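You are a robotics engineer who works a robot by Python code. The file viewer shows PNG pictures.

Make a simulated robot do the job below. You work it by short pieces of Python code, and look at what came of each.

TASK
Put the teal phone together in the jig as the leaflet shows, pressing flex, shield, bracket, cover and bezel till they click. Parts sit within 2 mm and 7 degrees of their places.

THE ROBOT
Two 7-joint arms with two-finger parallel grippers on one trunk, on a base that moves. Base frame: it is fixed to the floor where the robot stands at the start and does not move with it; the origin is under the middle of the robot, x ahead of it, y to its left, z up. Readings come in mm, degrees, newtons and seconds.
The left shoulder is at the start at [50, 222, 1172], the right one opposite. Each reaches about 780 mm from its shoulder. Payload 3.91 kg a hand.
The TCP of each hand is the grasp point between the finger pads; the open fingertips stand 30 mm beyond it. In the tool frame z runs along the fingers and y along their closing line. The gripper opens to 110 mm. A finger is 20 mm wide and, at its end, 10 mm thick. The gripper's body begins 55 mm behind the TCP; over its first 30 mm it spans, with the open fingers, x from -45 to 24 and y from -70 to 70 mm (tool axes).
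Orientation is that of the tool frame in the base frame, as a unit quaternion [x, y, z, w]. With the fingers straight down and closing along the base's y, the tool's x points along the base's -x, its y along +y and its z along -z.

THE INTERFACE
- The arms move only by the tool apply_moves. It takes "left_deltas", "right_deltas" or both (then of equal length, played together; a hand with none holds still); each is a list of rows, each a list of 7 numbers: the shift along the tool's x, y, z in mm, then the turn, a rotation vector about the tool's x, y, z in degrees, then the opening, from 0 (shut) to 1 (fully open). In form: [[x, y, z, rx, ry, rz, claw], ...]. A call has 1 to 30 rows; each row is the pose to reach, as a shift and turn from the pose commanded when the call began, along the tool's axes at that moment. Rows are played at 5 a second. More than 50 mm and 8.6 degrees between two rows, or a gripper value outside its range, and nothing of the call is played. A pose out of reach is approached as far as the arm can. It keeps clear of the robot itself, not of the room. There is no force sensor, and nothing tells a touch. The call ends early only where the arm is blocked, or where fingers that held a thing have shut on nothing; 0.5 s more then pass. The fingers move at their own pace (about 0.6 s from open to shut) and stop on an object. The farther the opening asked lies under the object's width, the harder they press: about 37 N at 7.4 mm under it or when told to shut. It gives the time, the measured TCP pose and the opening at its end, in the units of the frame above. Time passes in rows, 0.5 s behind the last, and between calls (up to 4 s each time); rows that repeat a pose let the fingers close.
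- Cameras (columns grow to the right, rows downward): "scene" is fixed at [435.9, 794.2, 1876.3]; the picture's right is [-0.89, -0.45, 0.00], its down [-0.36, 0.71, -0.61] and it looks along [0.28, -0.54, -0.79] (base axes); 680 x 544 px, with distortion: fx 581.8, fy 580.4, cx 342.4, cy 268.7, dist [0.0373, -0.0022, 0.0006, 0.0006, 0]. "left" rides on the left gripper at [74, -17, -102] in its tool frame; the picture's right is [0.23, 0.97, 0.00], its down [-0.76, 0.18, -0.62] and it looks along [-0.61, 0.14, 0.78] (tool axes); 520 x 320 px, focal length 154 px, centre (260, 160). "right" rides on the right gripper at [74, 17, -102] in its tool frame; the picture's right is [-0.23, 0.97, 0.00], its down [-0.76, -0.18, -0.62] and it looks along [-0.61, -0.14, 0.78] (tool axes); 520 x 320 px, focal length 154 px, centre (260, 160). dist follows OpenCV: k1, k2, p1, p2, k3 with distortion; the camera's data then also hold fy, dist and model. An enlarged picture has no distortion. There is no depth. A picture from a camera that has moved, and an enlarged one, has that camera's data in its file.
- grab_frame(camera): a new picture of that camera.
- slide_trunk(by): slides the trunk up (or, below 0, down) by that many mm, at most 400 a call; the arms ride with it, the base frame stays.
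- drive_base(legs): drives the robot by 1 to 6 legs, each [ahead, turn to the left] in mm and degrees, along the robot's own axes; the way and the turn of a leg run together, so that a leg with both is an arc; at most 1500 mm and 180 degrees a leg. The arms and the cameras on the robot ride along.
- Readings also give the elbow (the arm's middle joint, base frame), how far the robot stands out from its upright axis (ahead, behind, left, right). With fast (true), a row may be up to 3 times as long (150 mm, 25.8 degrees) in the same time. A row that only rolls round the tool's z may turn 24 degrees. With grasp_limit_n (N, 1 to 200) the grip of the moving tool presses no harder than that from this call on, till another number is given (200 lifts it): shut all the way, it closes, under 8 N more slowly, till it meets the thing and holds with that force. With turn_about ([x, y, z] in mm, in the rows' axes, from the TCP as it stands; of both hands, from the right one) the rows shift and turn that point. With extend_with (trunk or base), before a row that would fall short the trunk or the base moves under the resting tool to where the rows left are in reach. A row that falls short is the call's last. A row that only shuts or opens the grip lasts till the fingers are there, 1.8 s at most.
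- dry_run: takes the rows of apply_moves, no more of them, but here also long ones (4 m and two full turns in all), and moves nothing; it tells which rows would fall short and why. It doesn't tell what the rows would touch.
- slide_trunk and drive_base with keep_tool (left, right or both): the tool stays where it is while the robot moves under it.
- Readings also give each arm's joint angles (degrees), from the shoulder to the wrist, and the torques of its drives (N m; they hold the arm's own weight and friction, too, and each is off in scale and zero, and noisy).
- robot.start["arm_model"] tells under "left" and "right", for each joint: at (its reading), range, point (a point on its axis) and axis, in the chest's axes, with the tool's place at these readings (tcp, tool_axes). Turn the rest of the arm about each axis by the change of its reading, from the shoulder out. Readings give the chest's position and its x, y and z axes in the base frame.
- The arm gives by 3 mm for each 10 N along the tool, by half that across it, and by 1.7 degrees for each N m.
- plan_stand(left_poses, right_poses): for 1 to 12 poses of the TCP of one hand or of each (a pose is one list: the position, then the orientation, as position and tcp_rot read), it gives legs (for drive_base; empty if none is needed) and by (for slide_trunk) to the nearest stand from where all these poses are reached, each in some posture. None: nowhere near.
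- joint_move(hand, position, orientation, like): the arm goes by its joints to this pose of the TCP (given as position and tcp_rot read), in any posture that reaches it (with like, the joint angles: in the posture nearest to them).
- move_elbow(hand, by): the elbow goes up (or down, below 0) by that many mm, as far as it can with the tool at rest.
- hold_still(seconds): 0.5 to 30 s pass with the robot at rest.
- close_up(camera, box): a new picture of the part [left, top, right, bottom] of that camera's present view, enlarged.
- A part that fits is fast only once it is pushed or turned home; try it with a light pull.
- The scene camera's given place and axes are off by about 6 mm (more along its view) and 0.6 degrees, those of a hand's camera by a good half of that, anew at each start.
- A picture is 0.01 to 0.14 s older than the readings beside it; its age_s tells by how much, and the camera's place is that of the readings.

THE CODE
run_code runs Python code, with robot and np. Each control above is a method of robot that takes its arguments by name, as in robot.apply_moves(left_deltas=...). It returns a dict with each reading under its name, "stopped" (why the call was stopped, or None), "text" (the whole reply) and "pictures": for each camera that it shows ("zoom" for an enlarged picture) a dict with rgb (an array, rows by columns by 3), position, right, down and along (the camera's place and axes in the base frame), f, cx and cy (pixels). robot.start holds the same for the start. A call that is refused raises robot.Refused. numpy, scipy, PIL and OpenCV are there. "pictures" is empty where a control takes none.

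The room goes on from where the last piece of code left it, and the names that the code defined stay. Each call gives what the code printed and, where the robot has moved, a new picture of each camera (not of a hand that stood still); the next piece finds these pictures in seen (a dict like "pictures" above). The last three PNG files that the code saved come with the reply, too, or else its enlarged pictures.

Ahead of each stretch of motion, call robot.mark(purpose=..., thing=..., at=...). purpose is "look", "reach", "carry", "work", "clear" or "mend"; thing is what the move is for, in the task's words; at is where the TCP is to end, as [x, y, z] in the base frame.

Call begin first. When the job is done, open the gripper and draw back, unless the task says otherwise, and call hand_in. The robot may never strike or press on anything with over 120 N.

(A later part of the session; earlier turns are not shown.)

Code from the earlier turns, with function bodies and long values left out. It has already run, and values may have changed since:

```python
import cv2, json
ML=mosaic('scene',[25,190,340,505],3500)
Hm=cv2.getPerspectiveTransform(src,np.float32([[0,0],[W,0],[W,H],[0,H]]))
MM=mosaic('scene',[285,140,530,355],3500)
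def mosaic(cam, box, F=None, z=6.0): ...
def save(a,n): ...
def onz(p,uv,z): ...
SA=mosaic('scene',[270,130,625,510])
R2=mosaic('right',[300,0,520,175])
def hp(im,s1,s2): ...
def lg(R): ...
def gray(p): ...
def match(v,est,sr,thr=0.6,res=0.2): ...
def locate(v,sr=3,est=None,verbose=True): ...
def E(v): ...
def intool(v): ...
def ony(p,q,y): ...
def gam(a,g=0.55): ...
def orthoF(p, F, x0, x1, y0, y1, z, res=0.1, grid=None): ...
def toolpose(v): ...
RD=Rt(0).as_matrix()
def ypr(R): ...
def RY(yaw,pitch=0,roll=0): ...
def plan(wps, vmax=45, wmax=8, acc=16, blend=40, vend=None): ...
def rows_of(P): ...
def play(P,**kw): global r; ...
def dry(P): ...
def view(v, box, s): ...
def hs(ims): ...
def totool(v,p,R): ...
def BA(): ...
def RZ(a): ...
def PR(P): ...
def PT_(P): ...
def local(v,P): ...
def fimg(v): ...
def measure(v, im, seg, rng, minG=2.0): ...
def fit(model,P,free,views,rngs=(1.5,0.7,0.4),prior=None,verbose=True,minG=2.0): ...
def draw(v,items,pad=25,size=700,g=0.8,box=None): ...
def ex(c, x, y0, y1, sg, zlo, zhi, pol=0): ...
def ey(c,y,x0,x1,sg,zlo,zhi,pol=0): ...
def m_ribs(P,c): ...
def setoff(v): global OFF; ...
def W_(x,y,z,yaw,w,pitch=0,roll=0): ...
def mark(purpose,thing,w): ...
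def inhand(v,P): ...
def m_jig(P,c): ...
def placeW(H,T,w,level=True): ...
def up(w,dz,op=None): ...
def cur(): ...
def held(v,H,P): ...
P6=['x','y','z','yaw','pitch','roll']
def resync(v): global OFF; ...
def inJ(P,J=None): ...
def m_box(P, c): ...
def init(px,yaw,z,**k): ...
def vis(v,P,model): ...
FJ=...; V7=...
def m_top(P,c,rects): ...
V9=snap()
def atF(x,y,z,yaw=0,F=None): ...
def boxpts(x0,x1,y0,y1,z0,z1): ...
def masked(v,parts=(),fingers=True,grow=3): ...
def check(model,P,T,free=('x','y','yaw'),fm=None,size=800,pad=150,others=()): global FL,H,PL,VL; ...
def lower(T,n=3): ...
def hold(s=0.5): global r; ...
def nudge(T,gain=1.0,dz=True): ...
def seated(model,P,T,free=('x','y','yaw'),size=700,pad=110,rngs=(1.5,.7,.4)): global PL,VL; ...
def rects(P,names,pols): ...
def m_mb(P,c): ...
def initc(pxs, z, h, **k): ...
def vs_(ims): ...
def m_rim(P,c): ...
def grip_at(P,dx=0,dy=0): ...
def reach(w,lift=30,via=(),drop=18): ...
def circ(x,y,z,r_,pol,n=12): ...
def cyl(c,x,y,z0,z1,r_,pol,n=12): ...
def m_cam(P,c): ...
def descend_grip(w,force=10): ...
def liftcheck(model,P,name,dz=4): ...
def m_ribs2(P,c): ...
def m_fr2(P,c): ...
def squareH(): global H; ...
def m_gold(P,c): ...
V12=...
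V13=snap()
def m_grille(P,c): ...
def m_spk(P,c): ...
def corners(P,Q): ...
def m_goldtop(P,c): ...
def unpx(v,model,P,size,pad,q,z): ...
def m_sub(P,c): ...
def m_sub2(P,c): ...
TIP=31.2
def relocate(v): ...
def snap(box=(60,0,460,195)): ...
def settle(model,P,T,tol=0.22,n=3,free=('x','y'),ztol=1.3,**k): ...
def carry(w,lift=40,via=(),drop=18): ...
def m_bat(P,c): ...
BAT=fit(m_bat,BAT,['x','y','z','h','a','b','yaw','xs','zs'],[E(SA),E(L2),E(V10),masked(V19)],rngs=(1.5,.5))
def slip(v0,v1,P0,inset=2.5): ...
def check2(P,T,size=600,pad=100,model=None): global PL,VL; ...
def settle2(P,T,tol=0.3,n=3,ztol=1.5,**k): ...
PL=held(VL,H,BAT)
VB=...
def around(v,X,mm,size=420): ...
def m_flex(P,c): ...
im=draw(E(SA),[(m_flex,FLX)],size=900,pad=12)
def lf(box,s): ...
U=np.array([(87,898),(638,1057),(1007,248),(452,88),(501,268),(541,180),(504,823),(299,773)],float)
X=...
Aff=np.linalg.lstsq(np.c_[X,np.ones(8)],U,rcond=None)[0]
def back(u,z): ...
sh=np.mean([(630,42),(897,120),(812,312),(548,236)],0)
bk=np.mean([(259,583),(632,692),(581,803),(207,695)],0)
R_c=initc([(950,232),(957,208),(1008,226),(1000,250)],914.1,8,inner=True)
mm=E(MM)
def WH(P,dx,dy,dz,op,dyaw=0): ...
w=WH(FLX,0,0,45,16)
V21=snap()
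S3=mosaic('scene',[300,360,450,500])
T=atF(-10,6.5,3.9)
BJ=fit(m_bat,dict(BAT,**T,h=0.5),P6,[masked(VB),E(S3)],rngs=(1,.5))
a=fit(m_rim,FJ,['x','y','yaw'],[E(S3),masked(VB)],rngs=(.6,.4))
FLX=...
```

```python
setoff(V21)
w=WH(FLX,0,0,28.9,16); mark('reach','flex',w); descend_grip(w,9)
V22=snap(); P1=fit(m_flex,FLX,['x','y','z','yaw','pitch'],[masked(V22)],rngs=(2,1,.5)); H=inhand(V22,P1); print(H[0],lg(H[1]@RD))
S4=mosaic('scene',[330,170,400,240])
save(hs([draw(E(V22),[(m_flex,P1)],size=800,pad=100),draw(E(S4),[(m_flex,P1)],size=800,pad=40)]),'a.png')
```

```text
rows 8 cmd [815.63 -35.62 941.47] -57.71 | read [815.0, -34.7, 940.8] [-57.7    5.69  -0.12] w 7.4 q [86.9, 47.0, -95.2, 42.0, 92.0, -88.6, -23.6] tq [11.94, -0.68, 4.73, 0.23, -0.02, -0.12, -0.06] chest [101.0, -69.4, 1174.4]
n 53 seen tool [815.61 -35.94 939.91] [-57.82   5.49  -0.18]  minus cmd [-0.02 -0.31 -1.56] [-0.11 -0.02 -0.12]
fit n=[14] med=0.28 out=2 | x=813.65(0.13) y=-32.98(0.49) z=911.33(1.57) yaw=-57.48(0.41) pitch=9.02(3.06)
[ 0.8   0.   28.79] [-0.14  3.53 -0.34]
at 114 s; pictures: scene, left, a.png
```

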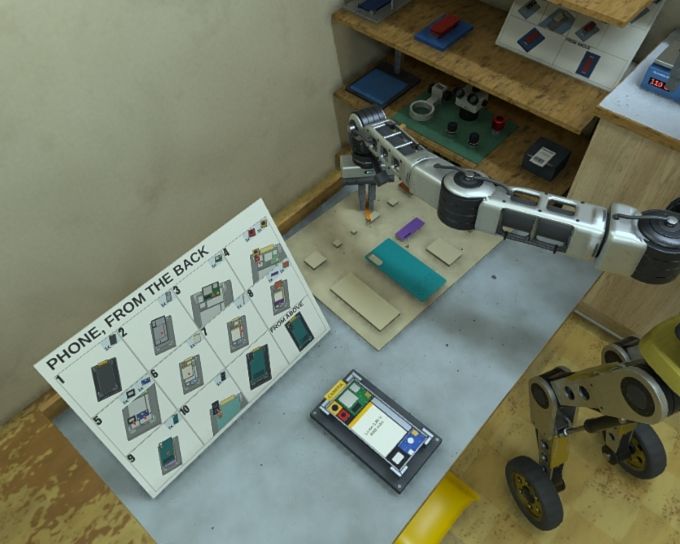

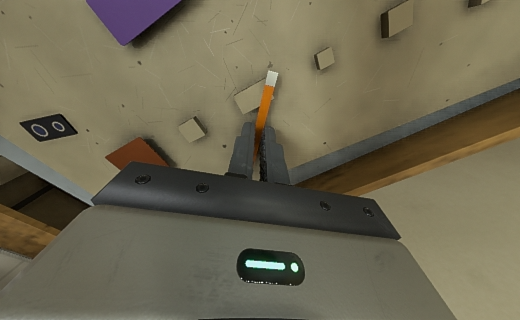

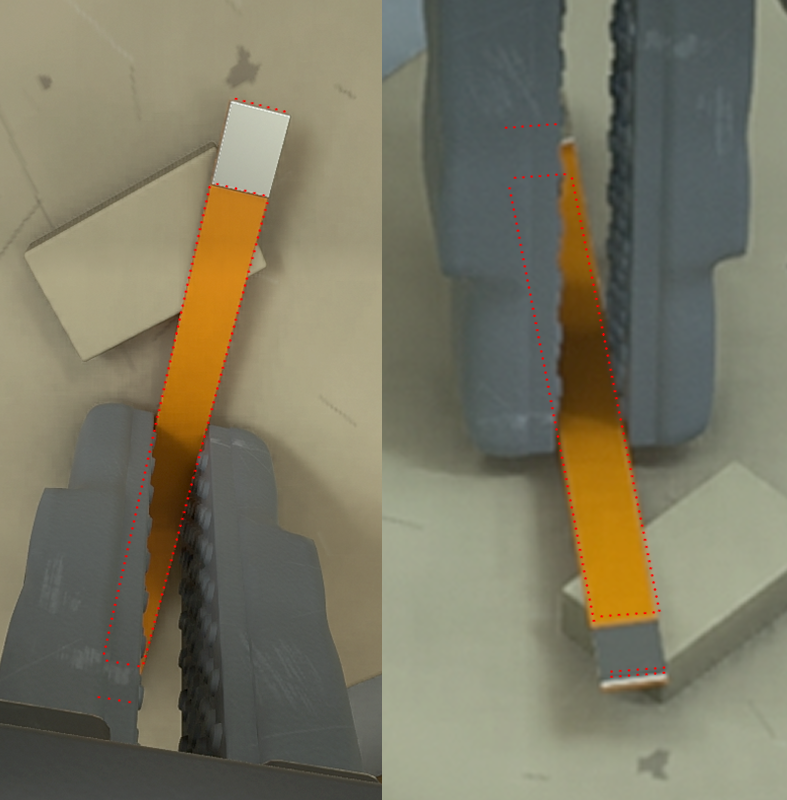

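```python
P1=fit(m_flex,FLX,['x','y','yaw'],[masked(V22)],rngs=(2,1,.5)); H=inhand(V22,P1); print(H[0],lg(H[1]@RD))
if liftcheck(m_flex,FLX,'flex'):
    TX=atF(-7.5,-30.6,5.6+TIP-H[0][2])
    OFF=np.array([-.2,0,0.2,0,0,0,0.])
    w=up(placeW(H,TX,0),6); mark('carry','flex',w); carry(w,lift=36)
    check2(FLX,TX,model=m_flex,size=900,pad=90)
    Q=fit(m_flex,PL,['x','y','yaw'],[masked(VL)],rngs=(1,.5)); print(inJ(Q,PL))
```

```text
fit n=[14] med=0.14 out=2 | x=813.81(0.03) y=-33.41(0.03) yaw=-57.92(0.07)
[ 0.42 -0.1  28.06] [-0.19 -0.17  0.1 ]
rows 3 cmd [815.63 -35.62 945.47] -57.71 | read [816.6, -35.3, 944.8] [-57.7    5.69  -0.12] w 7.4 q [87.4, 47.0, -95.1, 41.9, 91.8, -89.2, -23.8] tq [12.5, -0.76, 4.96, 0.18, -0.05, -0.14, -0.06] chest [101.0, -69.3, 1174.4]
n 56 seen tool [816.21 -35.5  944.54] [-57.82   5.51  -0.18]  minus cmd [ 0.58  0.13 -0.93] [-0.11  0.   -0.12]
fit n=[14] med=0.16 out=2 | x=814.39(0.03) y=-32.97(0.03) yaw=-57.91(0.06)
slip [ 0. -0.  0.]
rows 21 cmd [562.52 399.33 970.04] -14.58 | read [563.6, 399.6, 970.3] [-14.59   0.2   -0.26] w 7.4 q [99.5, 133.7, -92.4, 92.2, 83.7, -95.0, -17.1] tq [-4.05, -4.4, 7.63, 1.58, -0.06, 0.01, -0.03] chest [100.4, -68.9, 1171.6]
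n 93 seen tool [562.74 399.34 970.32] [-14.65   0.03  -0.31]  minus cmd [0.22 0.02 0.28] [-0.07  0.03 -0.31]
part - target [ 0.39 -0.03  6.08 -0.07 -0.14 -0.12] | tips over floor 11.68
fit n=[14] med=0.22 out=3 | x=562.71(0.03) y=399.23(0.03) yaw=-14.48(0.06)
[ 0.43  0.13 -0.    0.27 -0.    0.  ]
at 119 s; pictures: scene, left, a.png
```

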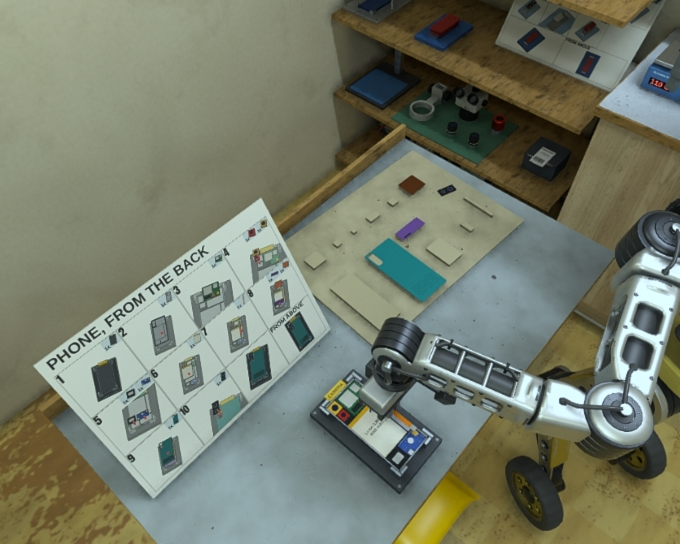

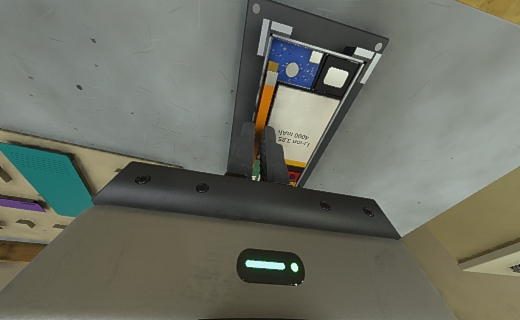

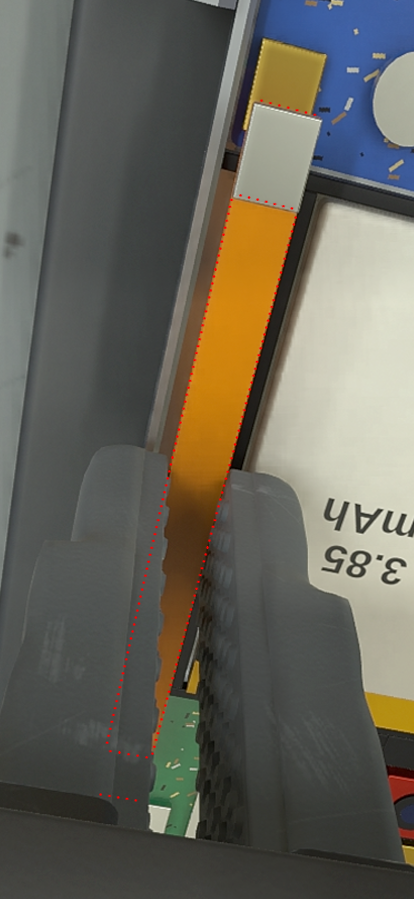

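```python
TX=atF(-7.7,-30.6,5.4+TIP-H[0][2])
w,P=lower(TX); mark('carry','flex',w); play(P)
check2(FLX,TX,model=m_flex)
if settle2(FLX,TX,tol=0.45,n=2,model=m_flex):
    w=up(cur(),0,14); mark('clear','flex',w); play([w])
    T=atF(-7.5,-30.5,3.0)
    VX=snap(box=(60,0,480,195)); S3=mosaic('scene',[370,400,440,460])
    def m_flexlo(P,c):
        S=m_flex(P,c); o=[-1,-.3,1]
        return [ey(c,s*P['b'],-P['a']+P['l']+1,-12,s,0,0,o) for s in (1,-1)]+[S[5]]+[ey(c,s*P['b'],-P['a']+1,-P['a']+P['l']-1,s,P['top'],P['top'],[0,0,-1]) for s in (1,-1)]+[ex(c,-P['a'],-3,3,-1,P['top'],P['top'],[0,0,-1])]
    XJ=fit(m_flexlo,dict(FLX,**T),['x','y','z','yaw'],[masked(VX),E(S3)],rngs=(1.2,.6,.4)); print(inJ(XJ,T))
    save(hs([draw(E(VX),[(m_flex,XJ)],size=900,pad=70),draw(E(S3),[(m_flexlo,XJ)],size=700,pad=50)]),'a.png')
```

```text
rows 3 cmd [561.96 399.51 963.76] -14.51 | read [562.6, 399.3, 964.3] [-14.71   0.21  -0.14] w 7.4 q [99.8, 133.9, -93.6, 92.4, 83.4, -94.0, -17.1] tq [-3.9, -4.58, 7.68, 1.34, -0.03, -0.01, -0.04] chest [100.3, -69.0, 1171.6]
n 93 seen tool [562.24 398.96 963.68] [-14.67   0.06  -0.26]  minus cmd [ 0.28 -0.55 -0.08] [-0.16  0.06 -0.26]
part - target [ 0.19 -0.5  -0.36 -0.09 -0.11 -0.07] | tips over floor 5.04
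rows 2 cmd [561.91 400.04 964.12] -14.51 | read [562.1, 400.2, 965.3] [-14.71   0.2   -0.26] w 7.4 q [99.7, 133.9, -93.4, 92.2, 83.5, -94.0, -17.3] tq [-4.28, -3.34, 7.43, 1.35, -0.03, 0.03, -0.06] chest [100.4, -68.9, 1171.6]
n 90 seen tool [561.99 400.12 964.26] [-14.68   0.04  -0.27]  minus cmd [0.08 0.08 0.14] [-0.17  0.04 -0.27]
part - target [-0.34  0.55  0.22 -0.1  -0.12 -0.09] | tips over floor 5.62
rows 2 cmd [562.1  399.42 964.12] -14.51 | read [562.3, 399.6, 964.4] [-14.71   0.21  -0.14] w 7.4 q [99.7, 133.9, -93.5, 92.3, 83.5, -94.0, -17.2] tq [-4.18, -4.49, 7.5, 1.76, 0.01, -0.03, 0.0] chest [100.4, -69.0, 1171.6]
n 91 seen tool [562.29 399.42 964.21] [-14.66   0.04  -0.26]  minus cmd [0.19 0.   0.09] [-0.15  0.04 -0.26]
part - target [ 0.12 -0.04  0.17 -0.08 -0.13 -0.08] | tips over floor 5.57
rows 1 cmd [562.1  399.42 964.12] -14.51 | read [562.4, 399.4, 964.4] [-14.71   0.21  -0.14] w 14.1 q [99.7, 133.9, -93.5, 92.3, 83.5, -94.0, -17.1] tq [-4.28, -3.89, 7.64, 1.52, 0.0, -0.03, -0.04] chest [100.4, -69.0, 1171.6]
n 91 seen tool [562.37 399.32 964.19] [-14.67   0.05  -0.27]  minus cmd [ 0.27 -0.11  0.07] [-0.16  0.05 -0.27]
fit n=[27, 14] med=0.51 out=7 | x=562.05(0.05) y=399.18(0.07) z=932.42(0.12) yaw=-14.50(0.12)
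[ 0.19 -0.21  1.98  0.19  0.    0.  ]
at 122 s; pictures: scene, left, a.png
```

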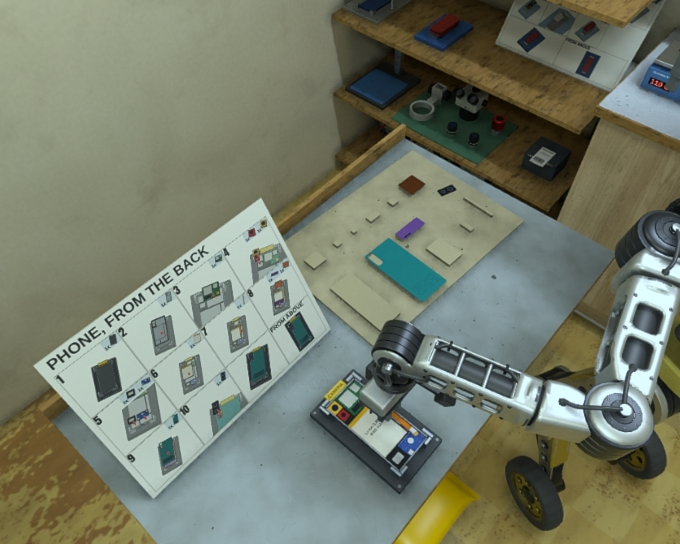

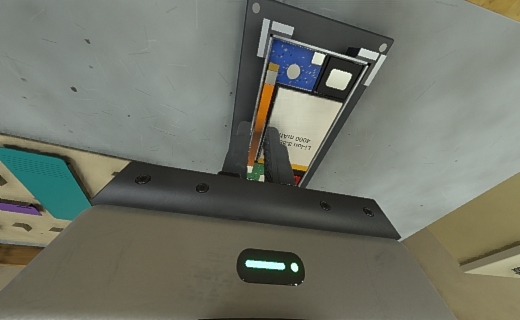

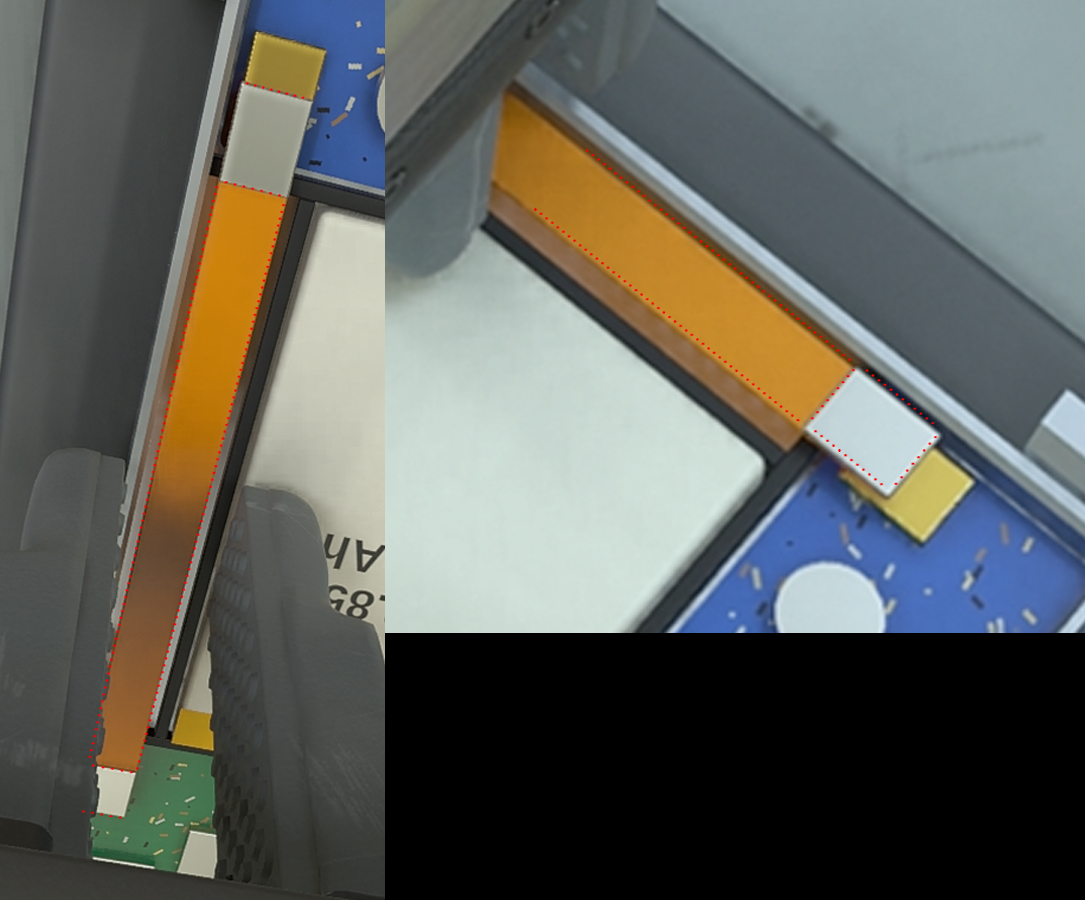

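```python
def WF(x,y,ztip,op,yaw=0,pitch=0,roll=0):
    T=atF(x,y,ztip); Rr=RY(T['yaw']+yaw,pitch,roll); p=PT_(T)-Rr@[0,0,TIP]; return W_(*p,T['yaw']+yaw,op,pitch,roll)
def tipF(v):
    p,R=toolpose(v); return PR(FJ).T@(p+R@[0,0,TIP]-PT_(FJ))
setoff(VX)
w=WF(-7.5,-41.5,6.2,14); mark('reach','flex',w)
play([up(cur(),1.5),up((cur()+w)/2,2.2),up(w,1),w])
v=snap(); t=tipF(v); print('tips',t)
if abs(t[1]+41.5)<1.0:
    w=cur(); w[2]+=(2.8-5.0)-t[2]; mark('work','flex',w)
    play(np.linspace(cur(),w,6)[1:])
    v=snap(); print('tips',tipF(v))
    S3=mosaic('scene',[370,400,440,460]); T=atF(-7.5,-30.5,3.0)
    X2=fit(m_flexlo,dict(XJ,z=FJ['z']+tipF(v)[2]),['x','y','z','yaw'],[masked(v),E(S3)],rngs=(1.2,.6,.4)); print(inJ(X2,T))
    save(hs([draw(E(v),[(m_flex,X2)],size=700,pad=70),draw(E(S3),[(m_flexlo,X2)],size=600,pad=50)]),'a.png')
```

```text
rows 4 cmd [558.86 388.9  964.77] -14.52 | read [558.9, 390.0, 966.1] [-14.82  -0.2    0.26] w 14.1 q [99.6, 135.1, -93.3, 95.7, 83.4, -93.9, -15.0] tq [-3.91, -4.33, 7.58, 1.24, 0.08, -0.02, -0.04] chest [100.5, -68.9, 1171.6]
n 92 seen tool [558.21 389.28 965.63] [-14.7   -0.34   0.13]  minus cmd [-0.65  0.39  0.86] [-0.18 -0.3  -0.13]
tips [ -8.33 -41.18   6.99]
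rows 5 cmd [558.86 388.9  955.58] -14.52 | read [559.2, 389.8, 963.3] [-14.71  -0.38   0.63] w 14.2 q [99.8, 135.3, -94.4, 95.9, 83.0, -92.8, -15.0] tq [-4.34, -3.2, 1.87, 1.59, 0.22, 0.21, -0.01] chest [100.2, -70.6, 1170.9]
n 88 seen tool [557.69 388.8  961.11] [-14.72  -0.52   0.42]  minus cmd [-1.18 -0.1   5.53] [-0.2  -0.47  0.15]
tips [ -8.62 -41.63   2.47]
fit n=[26, 14] med=0.81 out=11 | x=562.52(0.05) y=399.80(0.06) z=930.33(0.11) yaw=-14.10(0.08)
[ 0.48  0.5  -0.11  0.58  0.    0.  ]
at 124 s; pictures: scene, left, a.png
```

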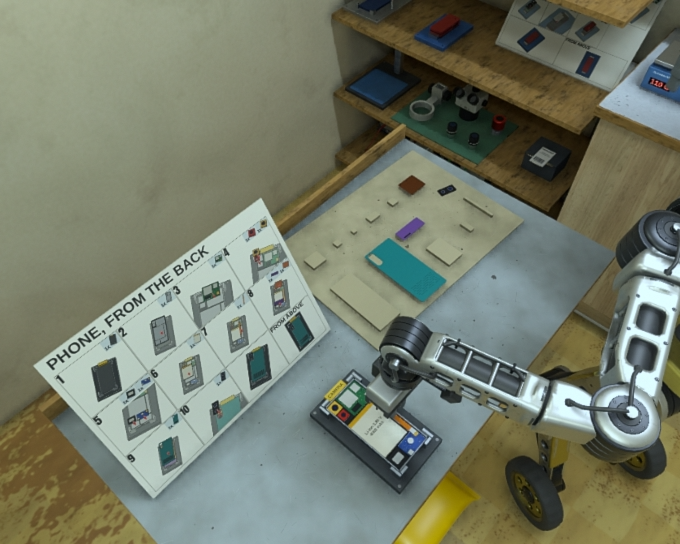

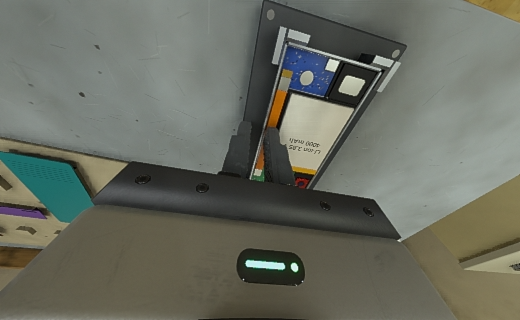

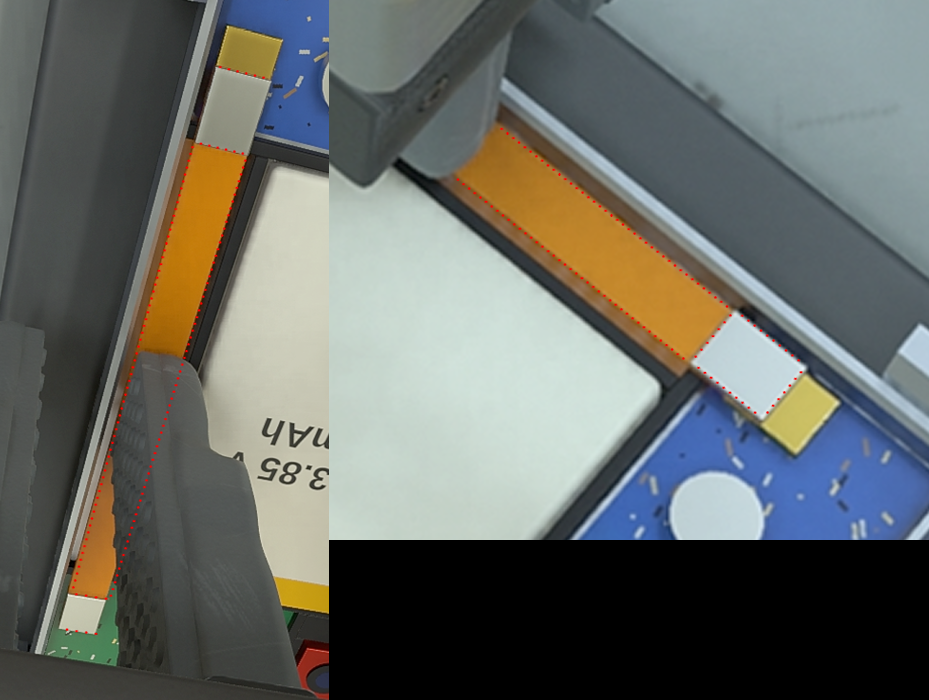

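```python
w=up(cur(),22); mark('clear','flex',w); play(plan([w],acc=7))
VX=snap(box=(60,0,480,195)); S3=mosaic('scene',[370,400,440,460])
X2=fit(m_flexlo,X2,['x','y','z','yaw'],[masked(VX),E(S3)],rngs=(1.5,.6,.4)); print(inJ(X2,T))
save(hs([draw(E(VX),[(m_flex,X2)],size=700,pad=70),draw(E(S3),[(m_flexlo,X2)],size=600,pad=50)]),'a.png')
```

```text
rows 4 cmd [558.86 388.9  977.58] -14.52 | read [558.8, 389.0, 979.6] [-14.7    0.04   0.34] w 14.1 q [98.2, 134.8, -90.9, 95.9, 84.5, -95.4, -14.7] tq [-4.6, -3.18, 7.86, 1.35, 0.05, -0.05, -0.05] chest [100.9, -69.4, 1170.7]
n 104 seen tool [558.58 388.33 978.48] [-14.73  -0.15   0.17]  minus cmd [-0.29 -0.57  0.9 ] [-0.21 -0.1  -0.1 ]
fit n=[24, 14] med=0.90 out=12 | x=562.89(0.06) y=400.10(0.06) z=931.79(0.12) yaw=-13.29(0.09)
[0.77 0.89 1.35 1.39 0.   0.  ]
at 125 s; pictures: scene, left, a.png
```

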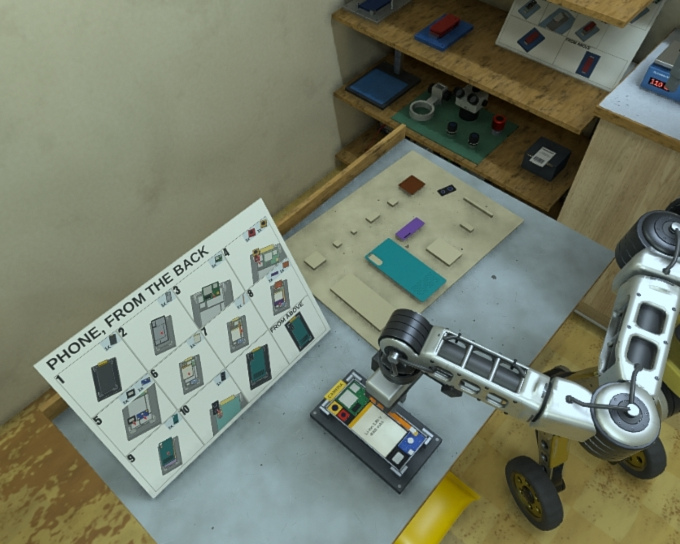

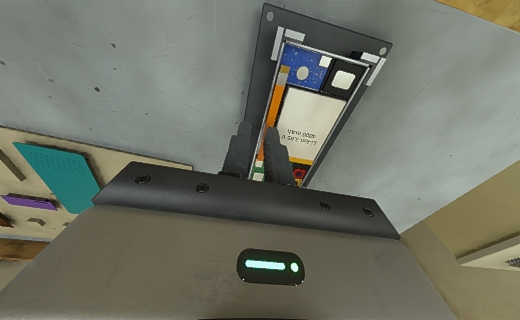

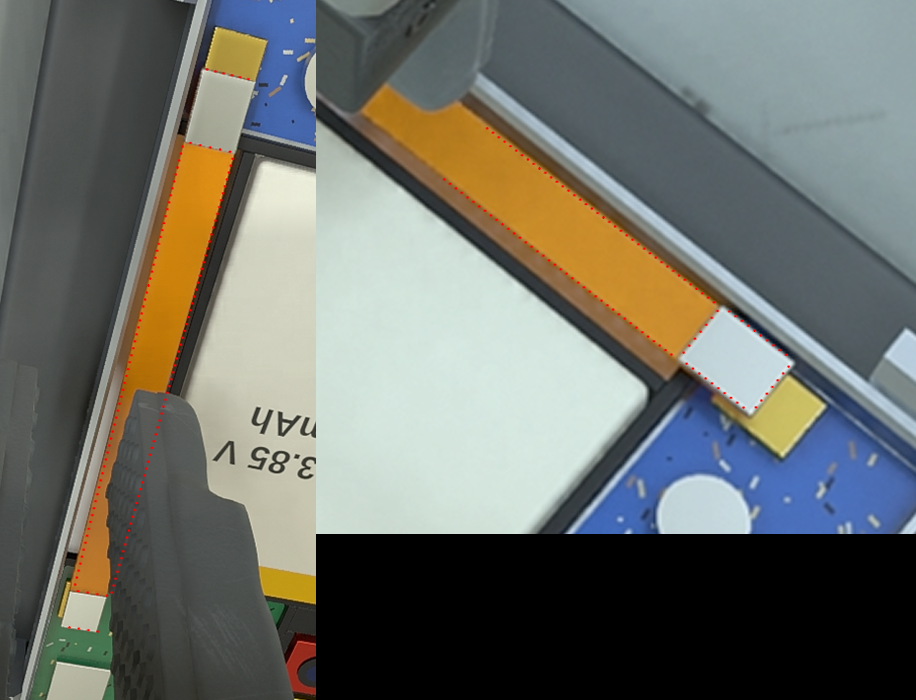

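```python
S3=mosaic('scene',[330,370,440,460])
pa=PT_(atF(41.5,-30.5,3)); pb=PT_(atF(-58,-30.5,3))
save(vs_([hs([around(v,pa,14),around(VX,pa,14),around(S3,pa,14)]),hs([around(v,pb,14),around(VX,pb,14),around(S3,pb,14)])]),'a.png')
def m_caps(P,c,ends=(1,-1)):
    S=[]
    for e in ends:
        x=e*(P['a']-P['l']/2); l=P['l']/2; b=P['b']
        for s in (1,-1): S+=[ex(c,x+s*l,-b+.8,b-.8,s,0,P['top'],[0,0,-1]),ey(c,s*b,x-l+.8,x+l-.8,s,0,P['top'],[0,0,-1])]
    return S
for vv in (v,VX):
    Q=fit(m_caps,dict(X2,z=FJ['z']+(2.7 if vv is v else 4.3),yaw=-14.4),['x','y','yaw'],[masked(vv)],rngs=(1.5,.6,.4)); print(inJ(Q,T))
Q=fit(lambda P,c:m_caps(P,c,(-1,) if c[2]>500 else (1,-1)),Q,['x','y','z','yaw','pitch'],[masked(VX),E(S3)],rngs=(1.5,.6,.4)); print(inJ(Q,T))
```

```text
fit n=[14] med=0.23 out=1 | x=562.51(0.03) y=399.39(0.03) yaw=-14.65(0.04)
[ 0.58  0.11 -0.3   0.04  0.    0.  ]
fit n=[9] med=0.61 out=1 | x=562.86(0.04) y=399.62(0.07) yaw=-13.74(0.08)
[0.86 0.42 1.3  0.94 0.   0.  ]
fit n=[9, 4] med=0.15 out=0 | x=562.83(0.05) y=399.62(0.05) z=931.95(0.15) yaw=-13.79(0.06) pitch=-0.19(0.14)
[ 0.83  0.41  1.51  0.89 -0.19 -0.  ]
at 125 s; pictures: a.png
```

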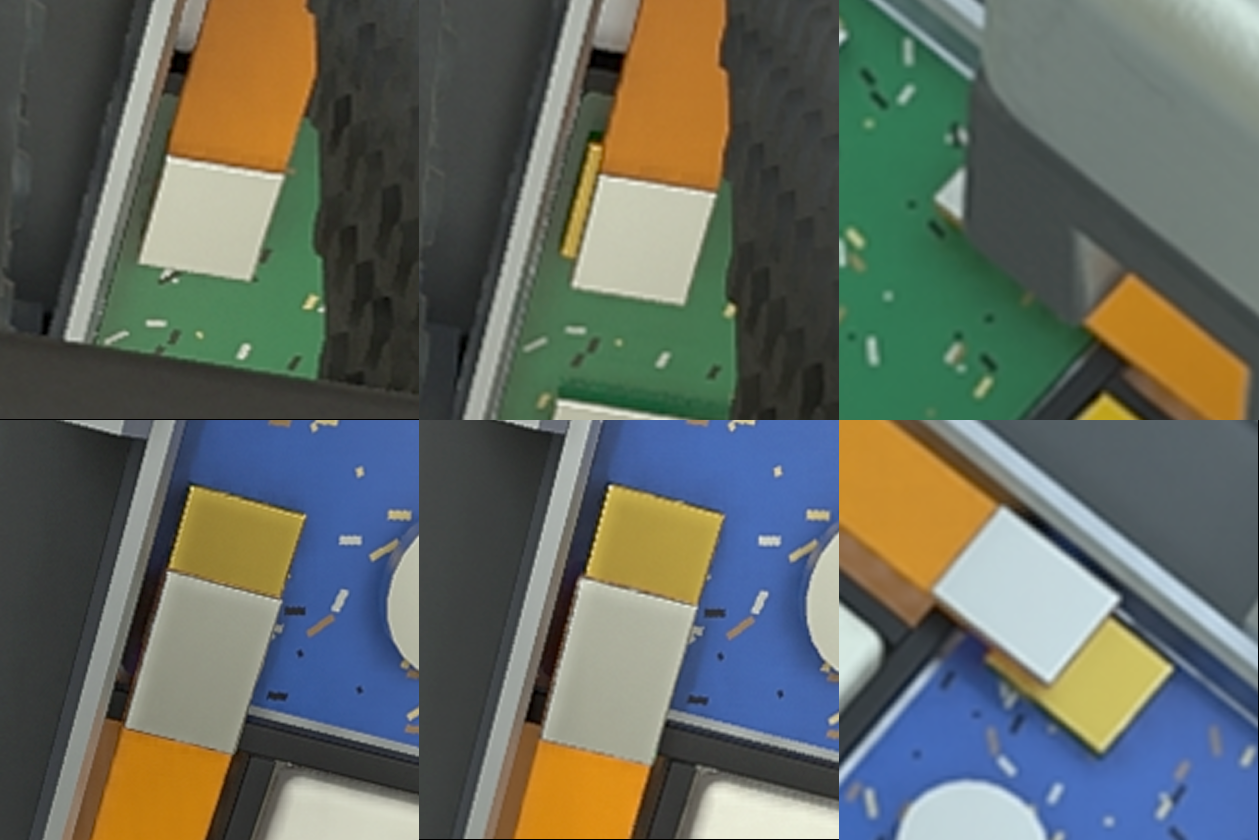

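```python
def flexpose(v,z0,S=None):
    S=S or mosaic('scene',[370,400,440,460]); T=atF(-7.5,-30.5,0)
    Q=fit(lambda P,c:m_caps(P,c,(-1,) if c[2]>500 else (1,-1)),dict(XQ,z=FJ['z']+z0),['x','y','z','yaw','pitch'],[masked(v),E(S)],rngs=(1.5,.6,.4),verbose=False); print('flex',inJ(Q,T)); return Q
XQ=Q; setoff(VX); OFF[2]=0.5
w=WF(-6.5,-41.2,5.5,14); mark('work','flex',w)
play(list(plan([w],acc=6,vend=3))+[up(w,-1.5),up(w,-3),up(w,-4)])
v=snap(); t=tipF(v); print('tips',t); XQ=flexpose(v,t[2]+.1)
w=cur(); play(list(np.linspace(w,up(w,-9),6)[1:])+[up(w,-9)]*3)
v=snap(); t=tipF(v); print('tips',t); XQ=flexpose(v,t[2]+.1)
save(hs([around(v,pa,14),around(v,pb,14)]),'a.png')
```

```text
rows 7 cmd [560.46 389.4  959.64] -14.48 | read [561.0, 389.4, 961.8] [-14.7   -0.07   0.36] w 14.2 q [98.9, 134.6, -94.2, 95.3, 83.6, -92.6, -14.8] tq [-4.02, -3.2, 5.81, 1.36, 0.04, 0.09, -0.05] chest [100.6, -69.6, 1170.8]
n 84 seen tool [560.5  388.65 961.46] [-14.71  -0.19   0.24]  minus cmd [ 0.04 -0.75  1.82] [-0.23 -0.29  0.14]
tips [ -6.04 -41.16   2.82]
flex [ 0.46  0.74  3.14  1.01 -0.13  0.  ]
rows 8 cmd [560.46 389.4  950.64] -14.48 | read [561.1, 389.0, 962.6] [-14.71  -0.32   1.08] w 14.4 q [100.0, 134.7, -94.6, 95.6, 82.4, -92.8, -14.6] tq [-4.19, -2.58, -1.24, 1.15, 0.54, 0.19, -0.03] chest [98.7, -69.8, 1171.4]
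n 87 seen tool [560.43 388.17 960.73] [-14.69  -0.39   0.95]  minus cmd [-0.04 -1.23 10.09] [-0.22 -0.49  0.85]
tips [ -5.87 -41.26   2.09]
flex [ 0.62  0.68  2.92  1.03 -0.07  0.  ]
at 129 s; pictures: scene, left, a.png
```

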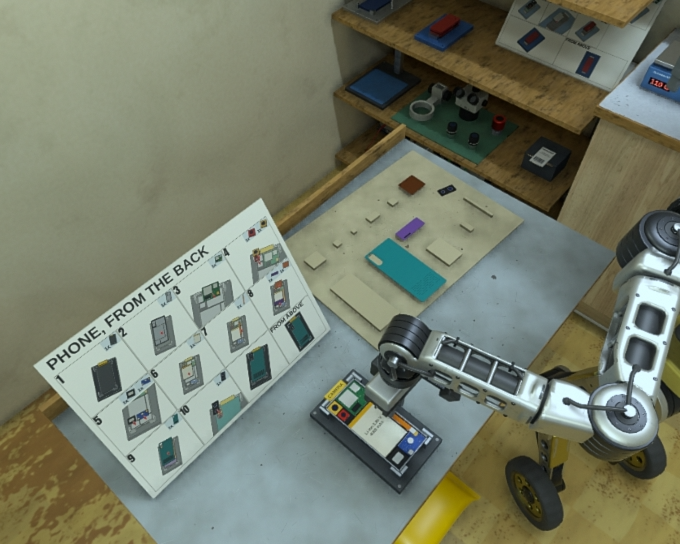

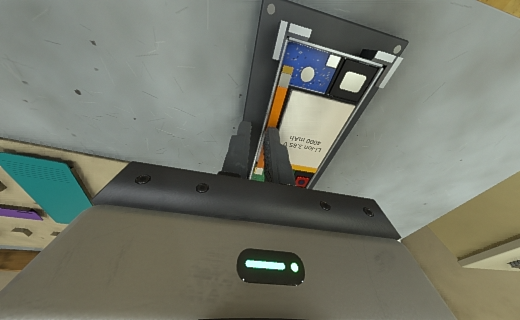

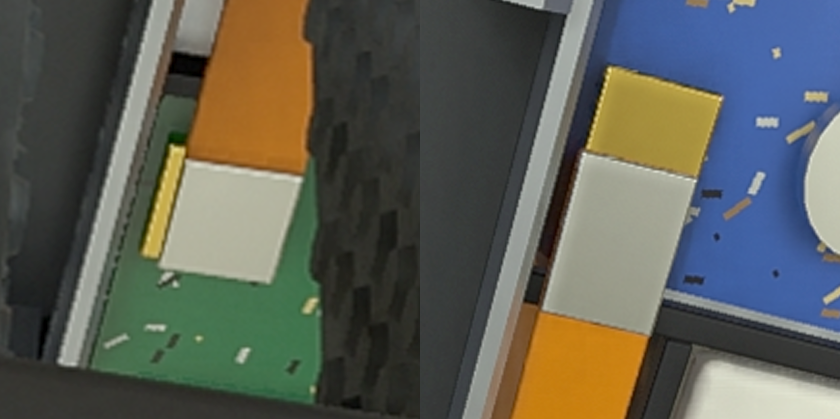

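```python
w=cur(); mark('clear','flex',up(w,14))
play([up(w,d) for d in (3,6,8.5,10,11,11.8,12.6,13.4,14)])
v=snap(); t=tipF(v); print('tips',t); XQ=flexpose(v,3.7)
save(hs([around(v,pa,14),around(v,pb,14)]),'a.png')
```

```text
rows 9 cmd [560.46 389.4  964.64] -14.48 | read [560.7, 390.7, 964.2] [-14.59  -0.08   0.24] w 14.5 q [99.4, 134.7, -93.5, 95.2, 83.4, -93.8, -15.1] tq [-4.47, -4.2, 7.69, 1.71, -0.02, -0.01, -0.03] chest [100.6, -68.3, 1172.0]
n 89 seen tool [559.99 389.76 964.51] [-14.7   -0.15   0.15]  minus cmd [-0.47  0.36 -0.13] [-0.22 -0.25  0.05]
tips [ -6.84 -40.26   5.87]
flex [-0.19  1.49  4.52  1.01 -0.15  0.  ]
at 131 s; pictures: scene, left, a.png
```

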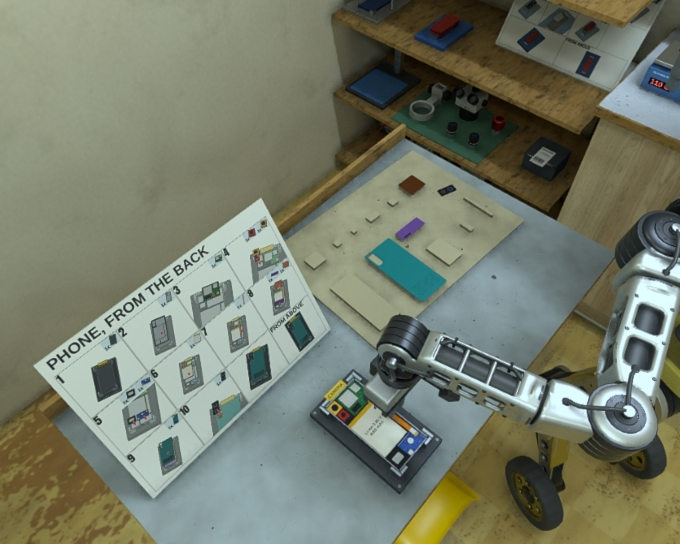

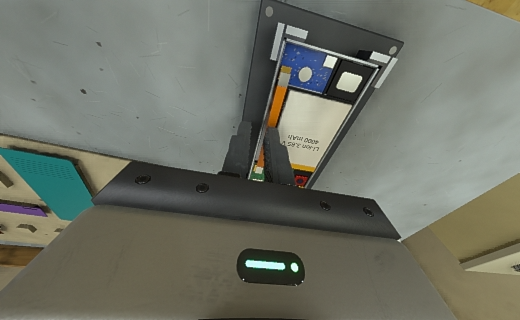

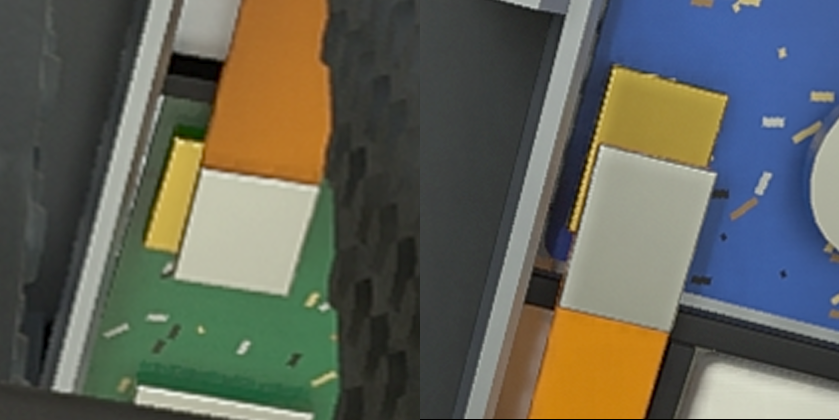

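```python
a8=lf([2370,970,2800,1425],2.6); a7=lf([1650,970,2080,1425],2.6)
m=np.ones(a8.shape[:2],np.uint8); m[0:900,480:900]=0; m[560:880,180:650]=0
cc,M=cv2.findTransformECC(hp(a8,1.5,8),hp(a7,1.5,8),np.eye(2,3,dtype=np.float32),cv2.MOTION_AFFINE,(3,100,1e-6),m,1); print(cc,M)
a7=cv2.warpAffine(a7,M,a8.shape[1::-1],flags=cv2.INTER_CUBIC|cv2.WARP_INVERSE_MAP)
def cut(a,c,pts,s=3.2,h=65):
    im=cv2.resize(a[c[1]-h:c[1]+h,c[0]-h:c[0]+h],None,fx=s,fy=s,interpolation=cv2.INTER_CUBIC)
    for X,col in pts:
        for q in np.c_[X,np.ones(len(X))]@Aff: cv2.circle(im,tuple(int(t) for t in (q-c+h+.5)*s),3,col,-1)
    return im
pts=[(boxpts(36.5,46.5,-34.4,-26.4,2.3,2.3),(255,0,0)),(boxpts(-65.7,-55.7,-34.4,-26.4,2,2),(255,0,0))]
pc=[(boxpts(36.5,46.5,-34.4,-26.4,3.6,3.6),(0,0,255)),(boxpts(-61.5,-51.5,-34.4,-26.4,3.6,3.6),(0,0,255))]
save(hs([vs_([hs([cut(a7,(799,392),pts),cut(a8,(799,392),pc)]),hs([cut(a7,(600,826),pts),cut(a8,(600,826),pc)])]),lf([1850,1050,1990,1270],3.8),lf([2090,830,2200,955],4)]),'a.png')
```

```text
0.9806205513879147 [[ 1.   -0.   -1.2 ]
 [-0.    1.    2.02]]
at 131 s; pictures: a.png
```

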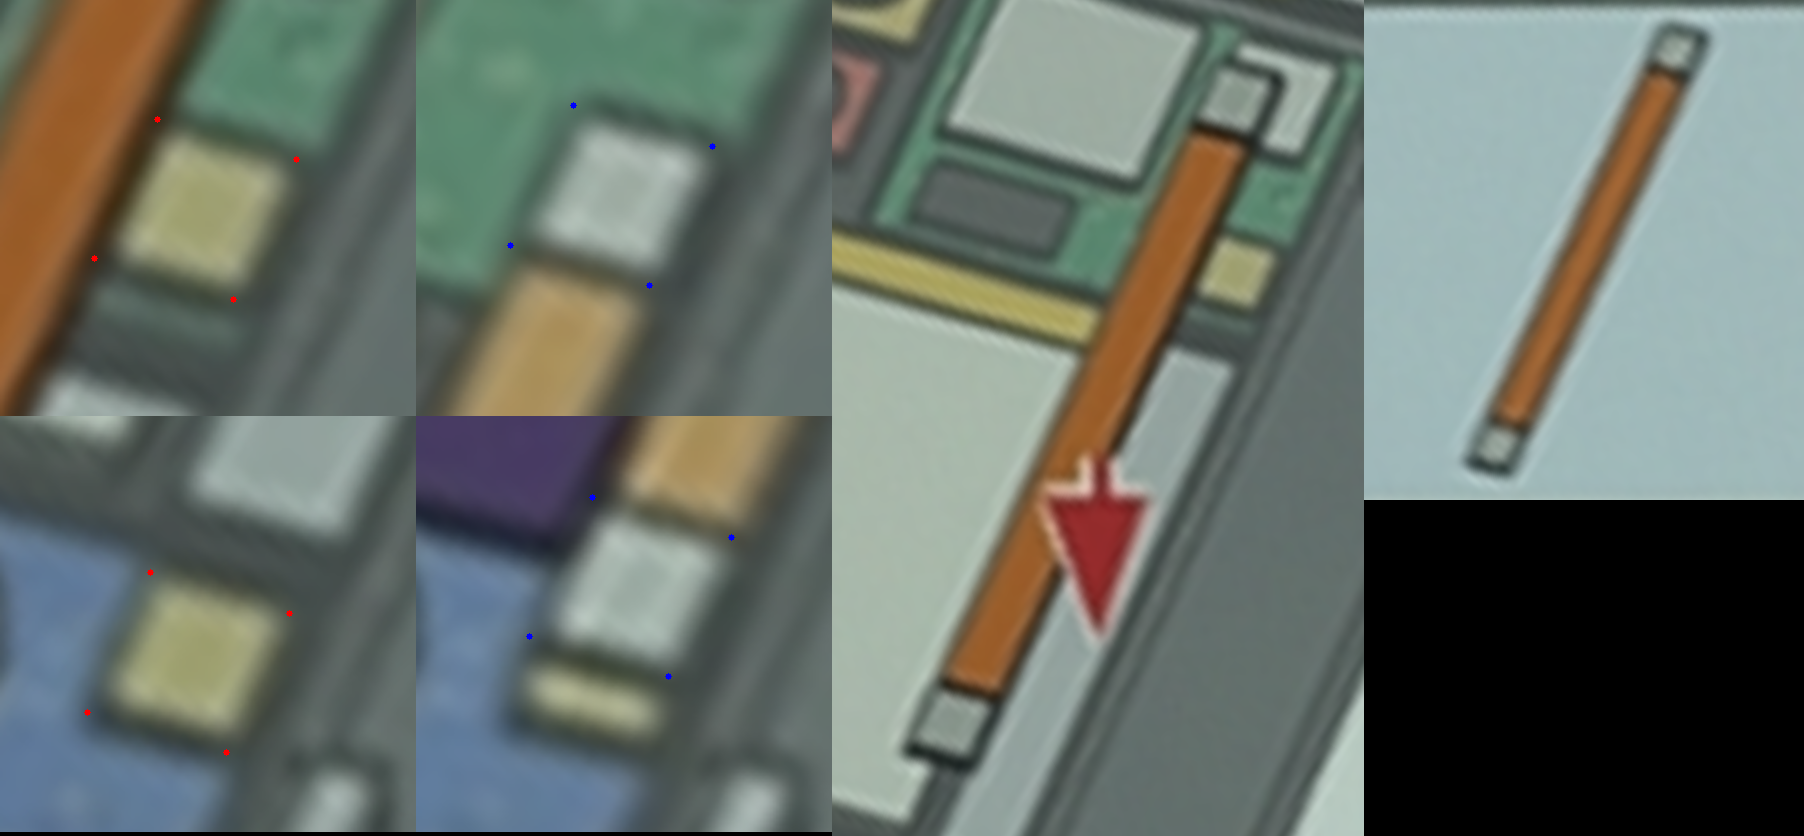

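```python
setoff(v); OFF[5:]=0
e=inJ(XQ,atF(0,0,0)); print(e)
w=WF(e[0],e[1]+4.6,8.0,110,yaw=-90+e[3]); mark('mend','flex',w)
c=cur(); P=[]
for s in np.linspace(0,1,15)[1:]:
    q=c+(w-c)*s; q[2]=c[2]+(w[2]+7-c[2])*min(1,s*4); q[4]=14+96*min(1,max(0,s*2.2-.4)); P.append(q)
play(P+[up(w,3),w])
VL=snap(box=(60,0,480,195)); t=tipF(VL); print('tips',t)
XQ=fit(m_caps,XQ,['x','y','yaw'],[masked(VL)],rngs=(1,.5)); print(inJ(XQ,atF(0,0,0)),inhand(VL,XQ)[0])
save(draw(E(VL),[(m_caps,XQ)],size=1300,pad=130),'a.png')
```

```text
[ -7.69 -29.01   4.52   1.01  -0.15   0.  ]
rows 16 cmd [563.75 405.01 966.77] -103.45 | read [563.2, 406.9, 967.8] [-103.32   -0.25   -0.05] w 110.1 q [96.0, 133.6, -92.8, 91.0, 86.0, -91.6, -106.8] tq [-3.82, -1.91, 7.36, 1.57, -0.08, 0.06, 0.02] chest [100.6, -68.2, 1172.5]
n 73 seen tool [563.49 405.41 966.57] [-103.35   -0.28   -0.08]  minus cmd [-0.26  0.4  -0.2 ] [ 0.1  -0.28 -0.08]
tips [ -7.54 -24.47   7.93]
fit n=[11] med=0.41 out=1 | x=562.14(0.04) y=400.88(0.04) yaw=-13.61(0.05)
[ -7.66 -29.05   4.52   1.08  -0.15   0.  ] [-4.55 -0.22 34.62]
at 134 s; pictures: scene, left, a.png
```

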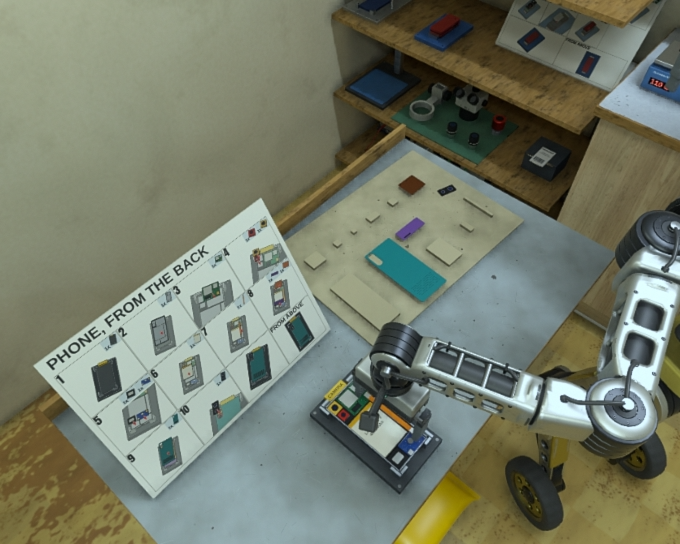

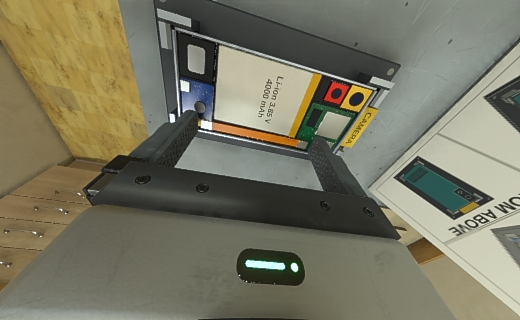

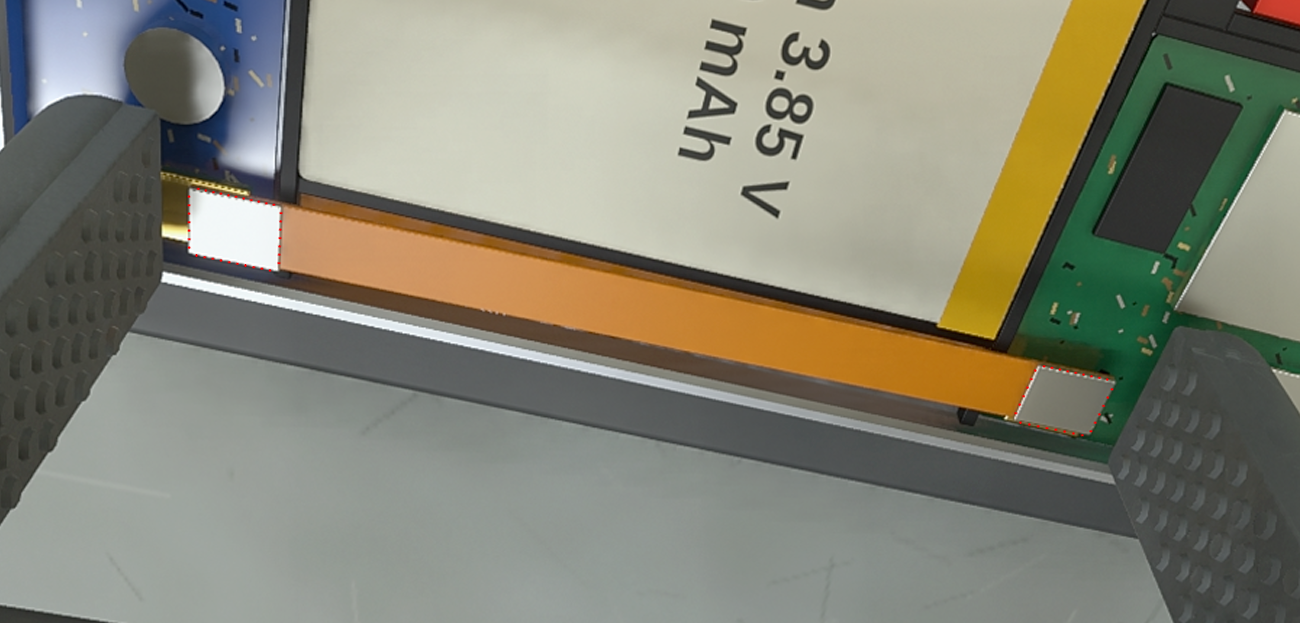

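```python
w=up(cur(),3.2-t[2]); mark('mend','flex',w)
play([cur()+(w-cur())*s for s in (.45,.8,1)])
VL=snap(box=(60,0,480,195)); t=tipF(VL); print('tips',t)
Q=fit(m_caps,XQ,['x','y','yaw'],[masked(VL)],rngs=(1,.5)); print(inJ(Q,atF(0,0,0)),inhand(VL,Q)[0])
if t[2]<3.85 and np.abs(inJ(Q,XQ)[:2]).max()<.25:
    w=up(cur(),0,0); play([w,w,w],grasp_limit_n=8)
    V22=snap(box=(60,0,480,195)); P1=fit(m_caps,Q,['x','y','yaw'],[masked(V22)],rngs=(1.5,.5)); H=inhand(V22,P1); print(H[0],lg(H[1]@RD)); VL=V22
save(draw(E(VL),[(m_caps,Q)],size=1000,pad=100),'a.png')
```

```text
rows 3 cmd [563.75 405.01 962.05] -103.45 | read [564.5, 405.5, 963.8] [-103.32   -0.16    0.02] w 110.1 q [96.3, 133.5, -93.6, 90.8, 85.9, -90.9, -106.8] tq [-3.88, -2.07, 7.57, 1.59, -0.06, 0.03, -0.01] chest [100.6, -68.3, 1172.5]
n 66 seen tool [564.08 405.49 962.35] [-103.26   -0.25   -0.03]  minus cmd [0.33 0.48 0.3 ] [ 0.19 -0.25 -0.03]
tips [ -6.96 -24.23   3.71]
fit n=[12] med=0.41 out=0 | x=562.13(0.04) y=400.90(0.05) yaw=-13.56(0.06)
[ -7.67 -29.03   4.52   1.13  -0.15   0.  ] [-4.79 -0.82 30.4 ]
rows 3 cmd [563.75 405.01 962.05] -103.45 | read [564.5, 405.4, 963.8] [-103.32   -0.16    0.02] w 107.5 q [96.3, 133.6, -93.6, 90.8, 85.9, -90.9, -106.8] tq [-4.43, -2.89, 7.75, 1.32, -0.02, -0.02, -0.03] chest [100.6, -68.3, 1172.5]
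n 66 seen tool [563.98 405.4  962.31] [-103.27   -0.24   -0.01]  minus cmd [0.23 0.38 0.26] [ 0.19 -0.24 -0.01]
fit n=[10] med=0.54 out=0 | x=562.57(0.09) y=400.25(0.06) yaw=-13.62(0.07)
[-5.21 -0.19 30.36] [ -0.31   0.06 -89.65]
at 136 s; pictures: scene, left, a.png
```

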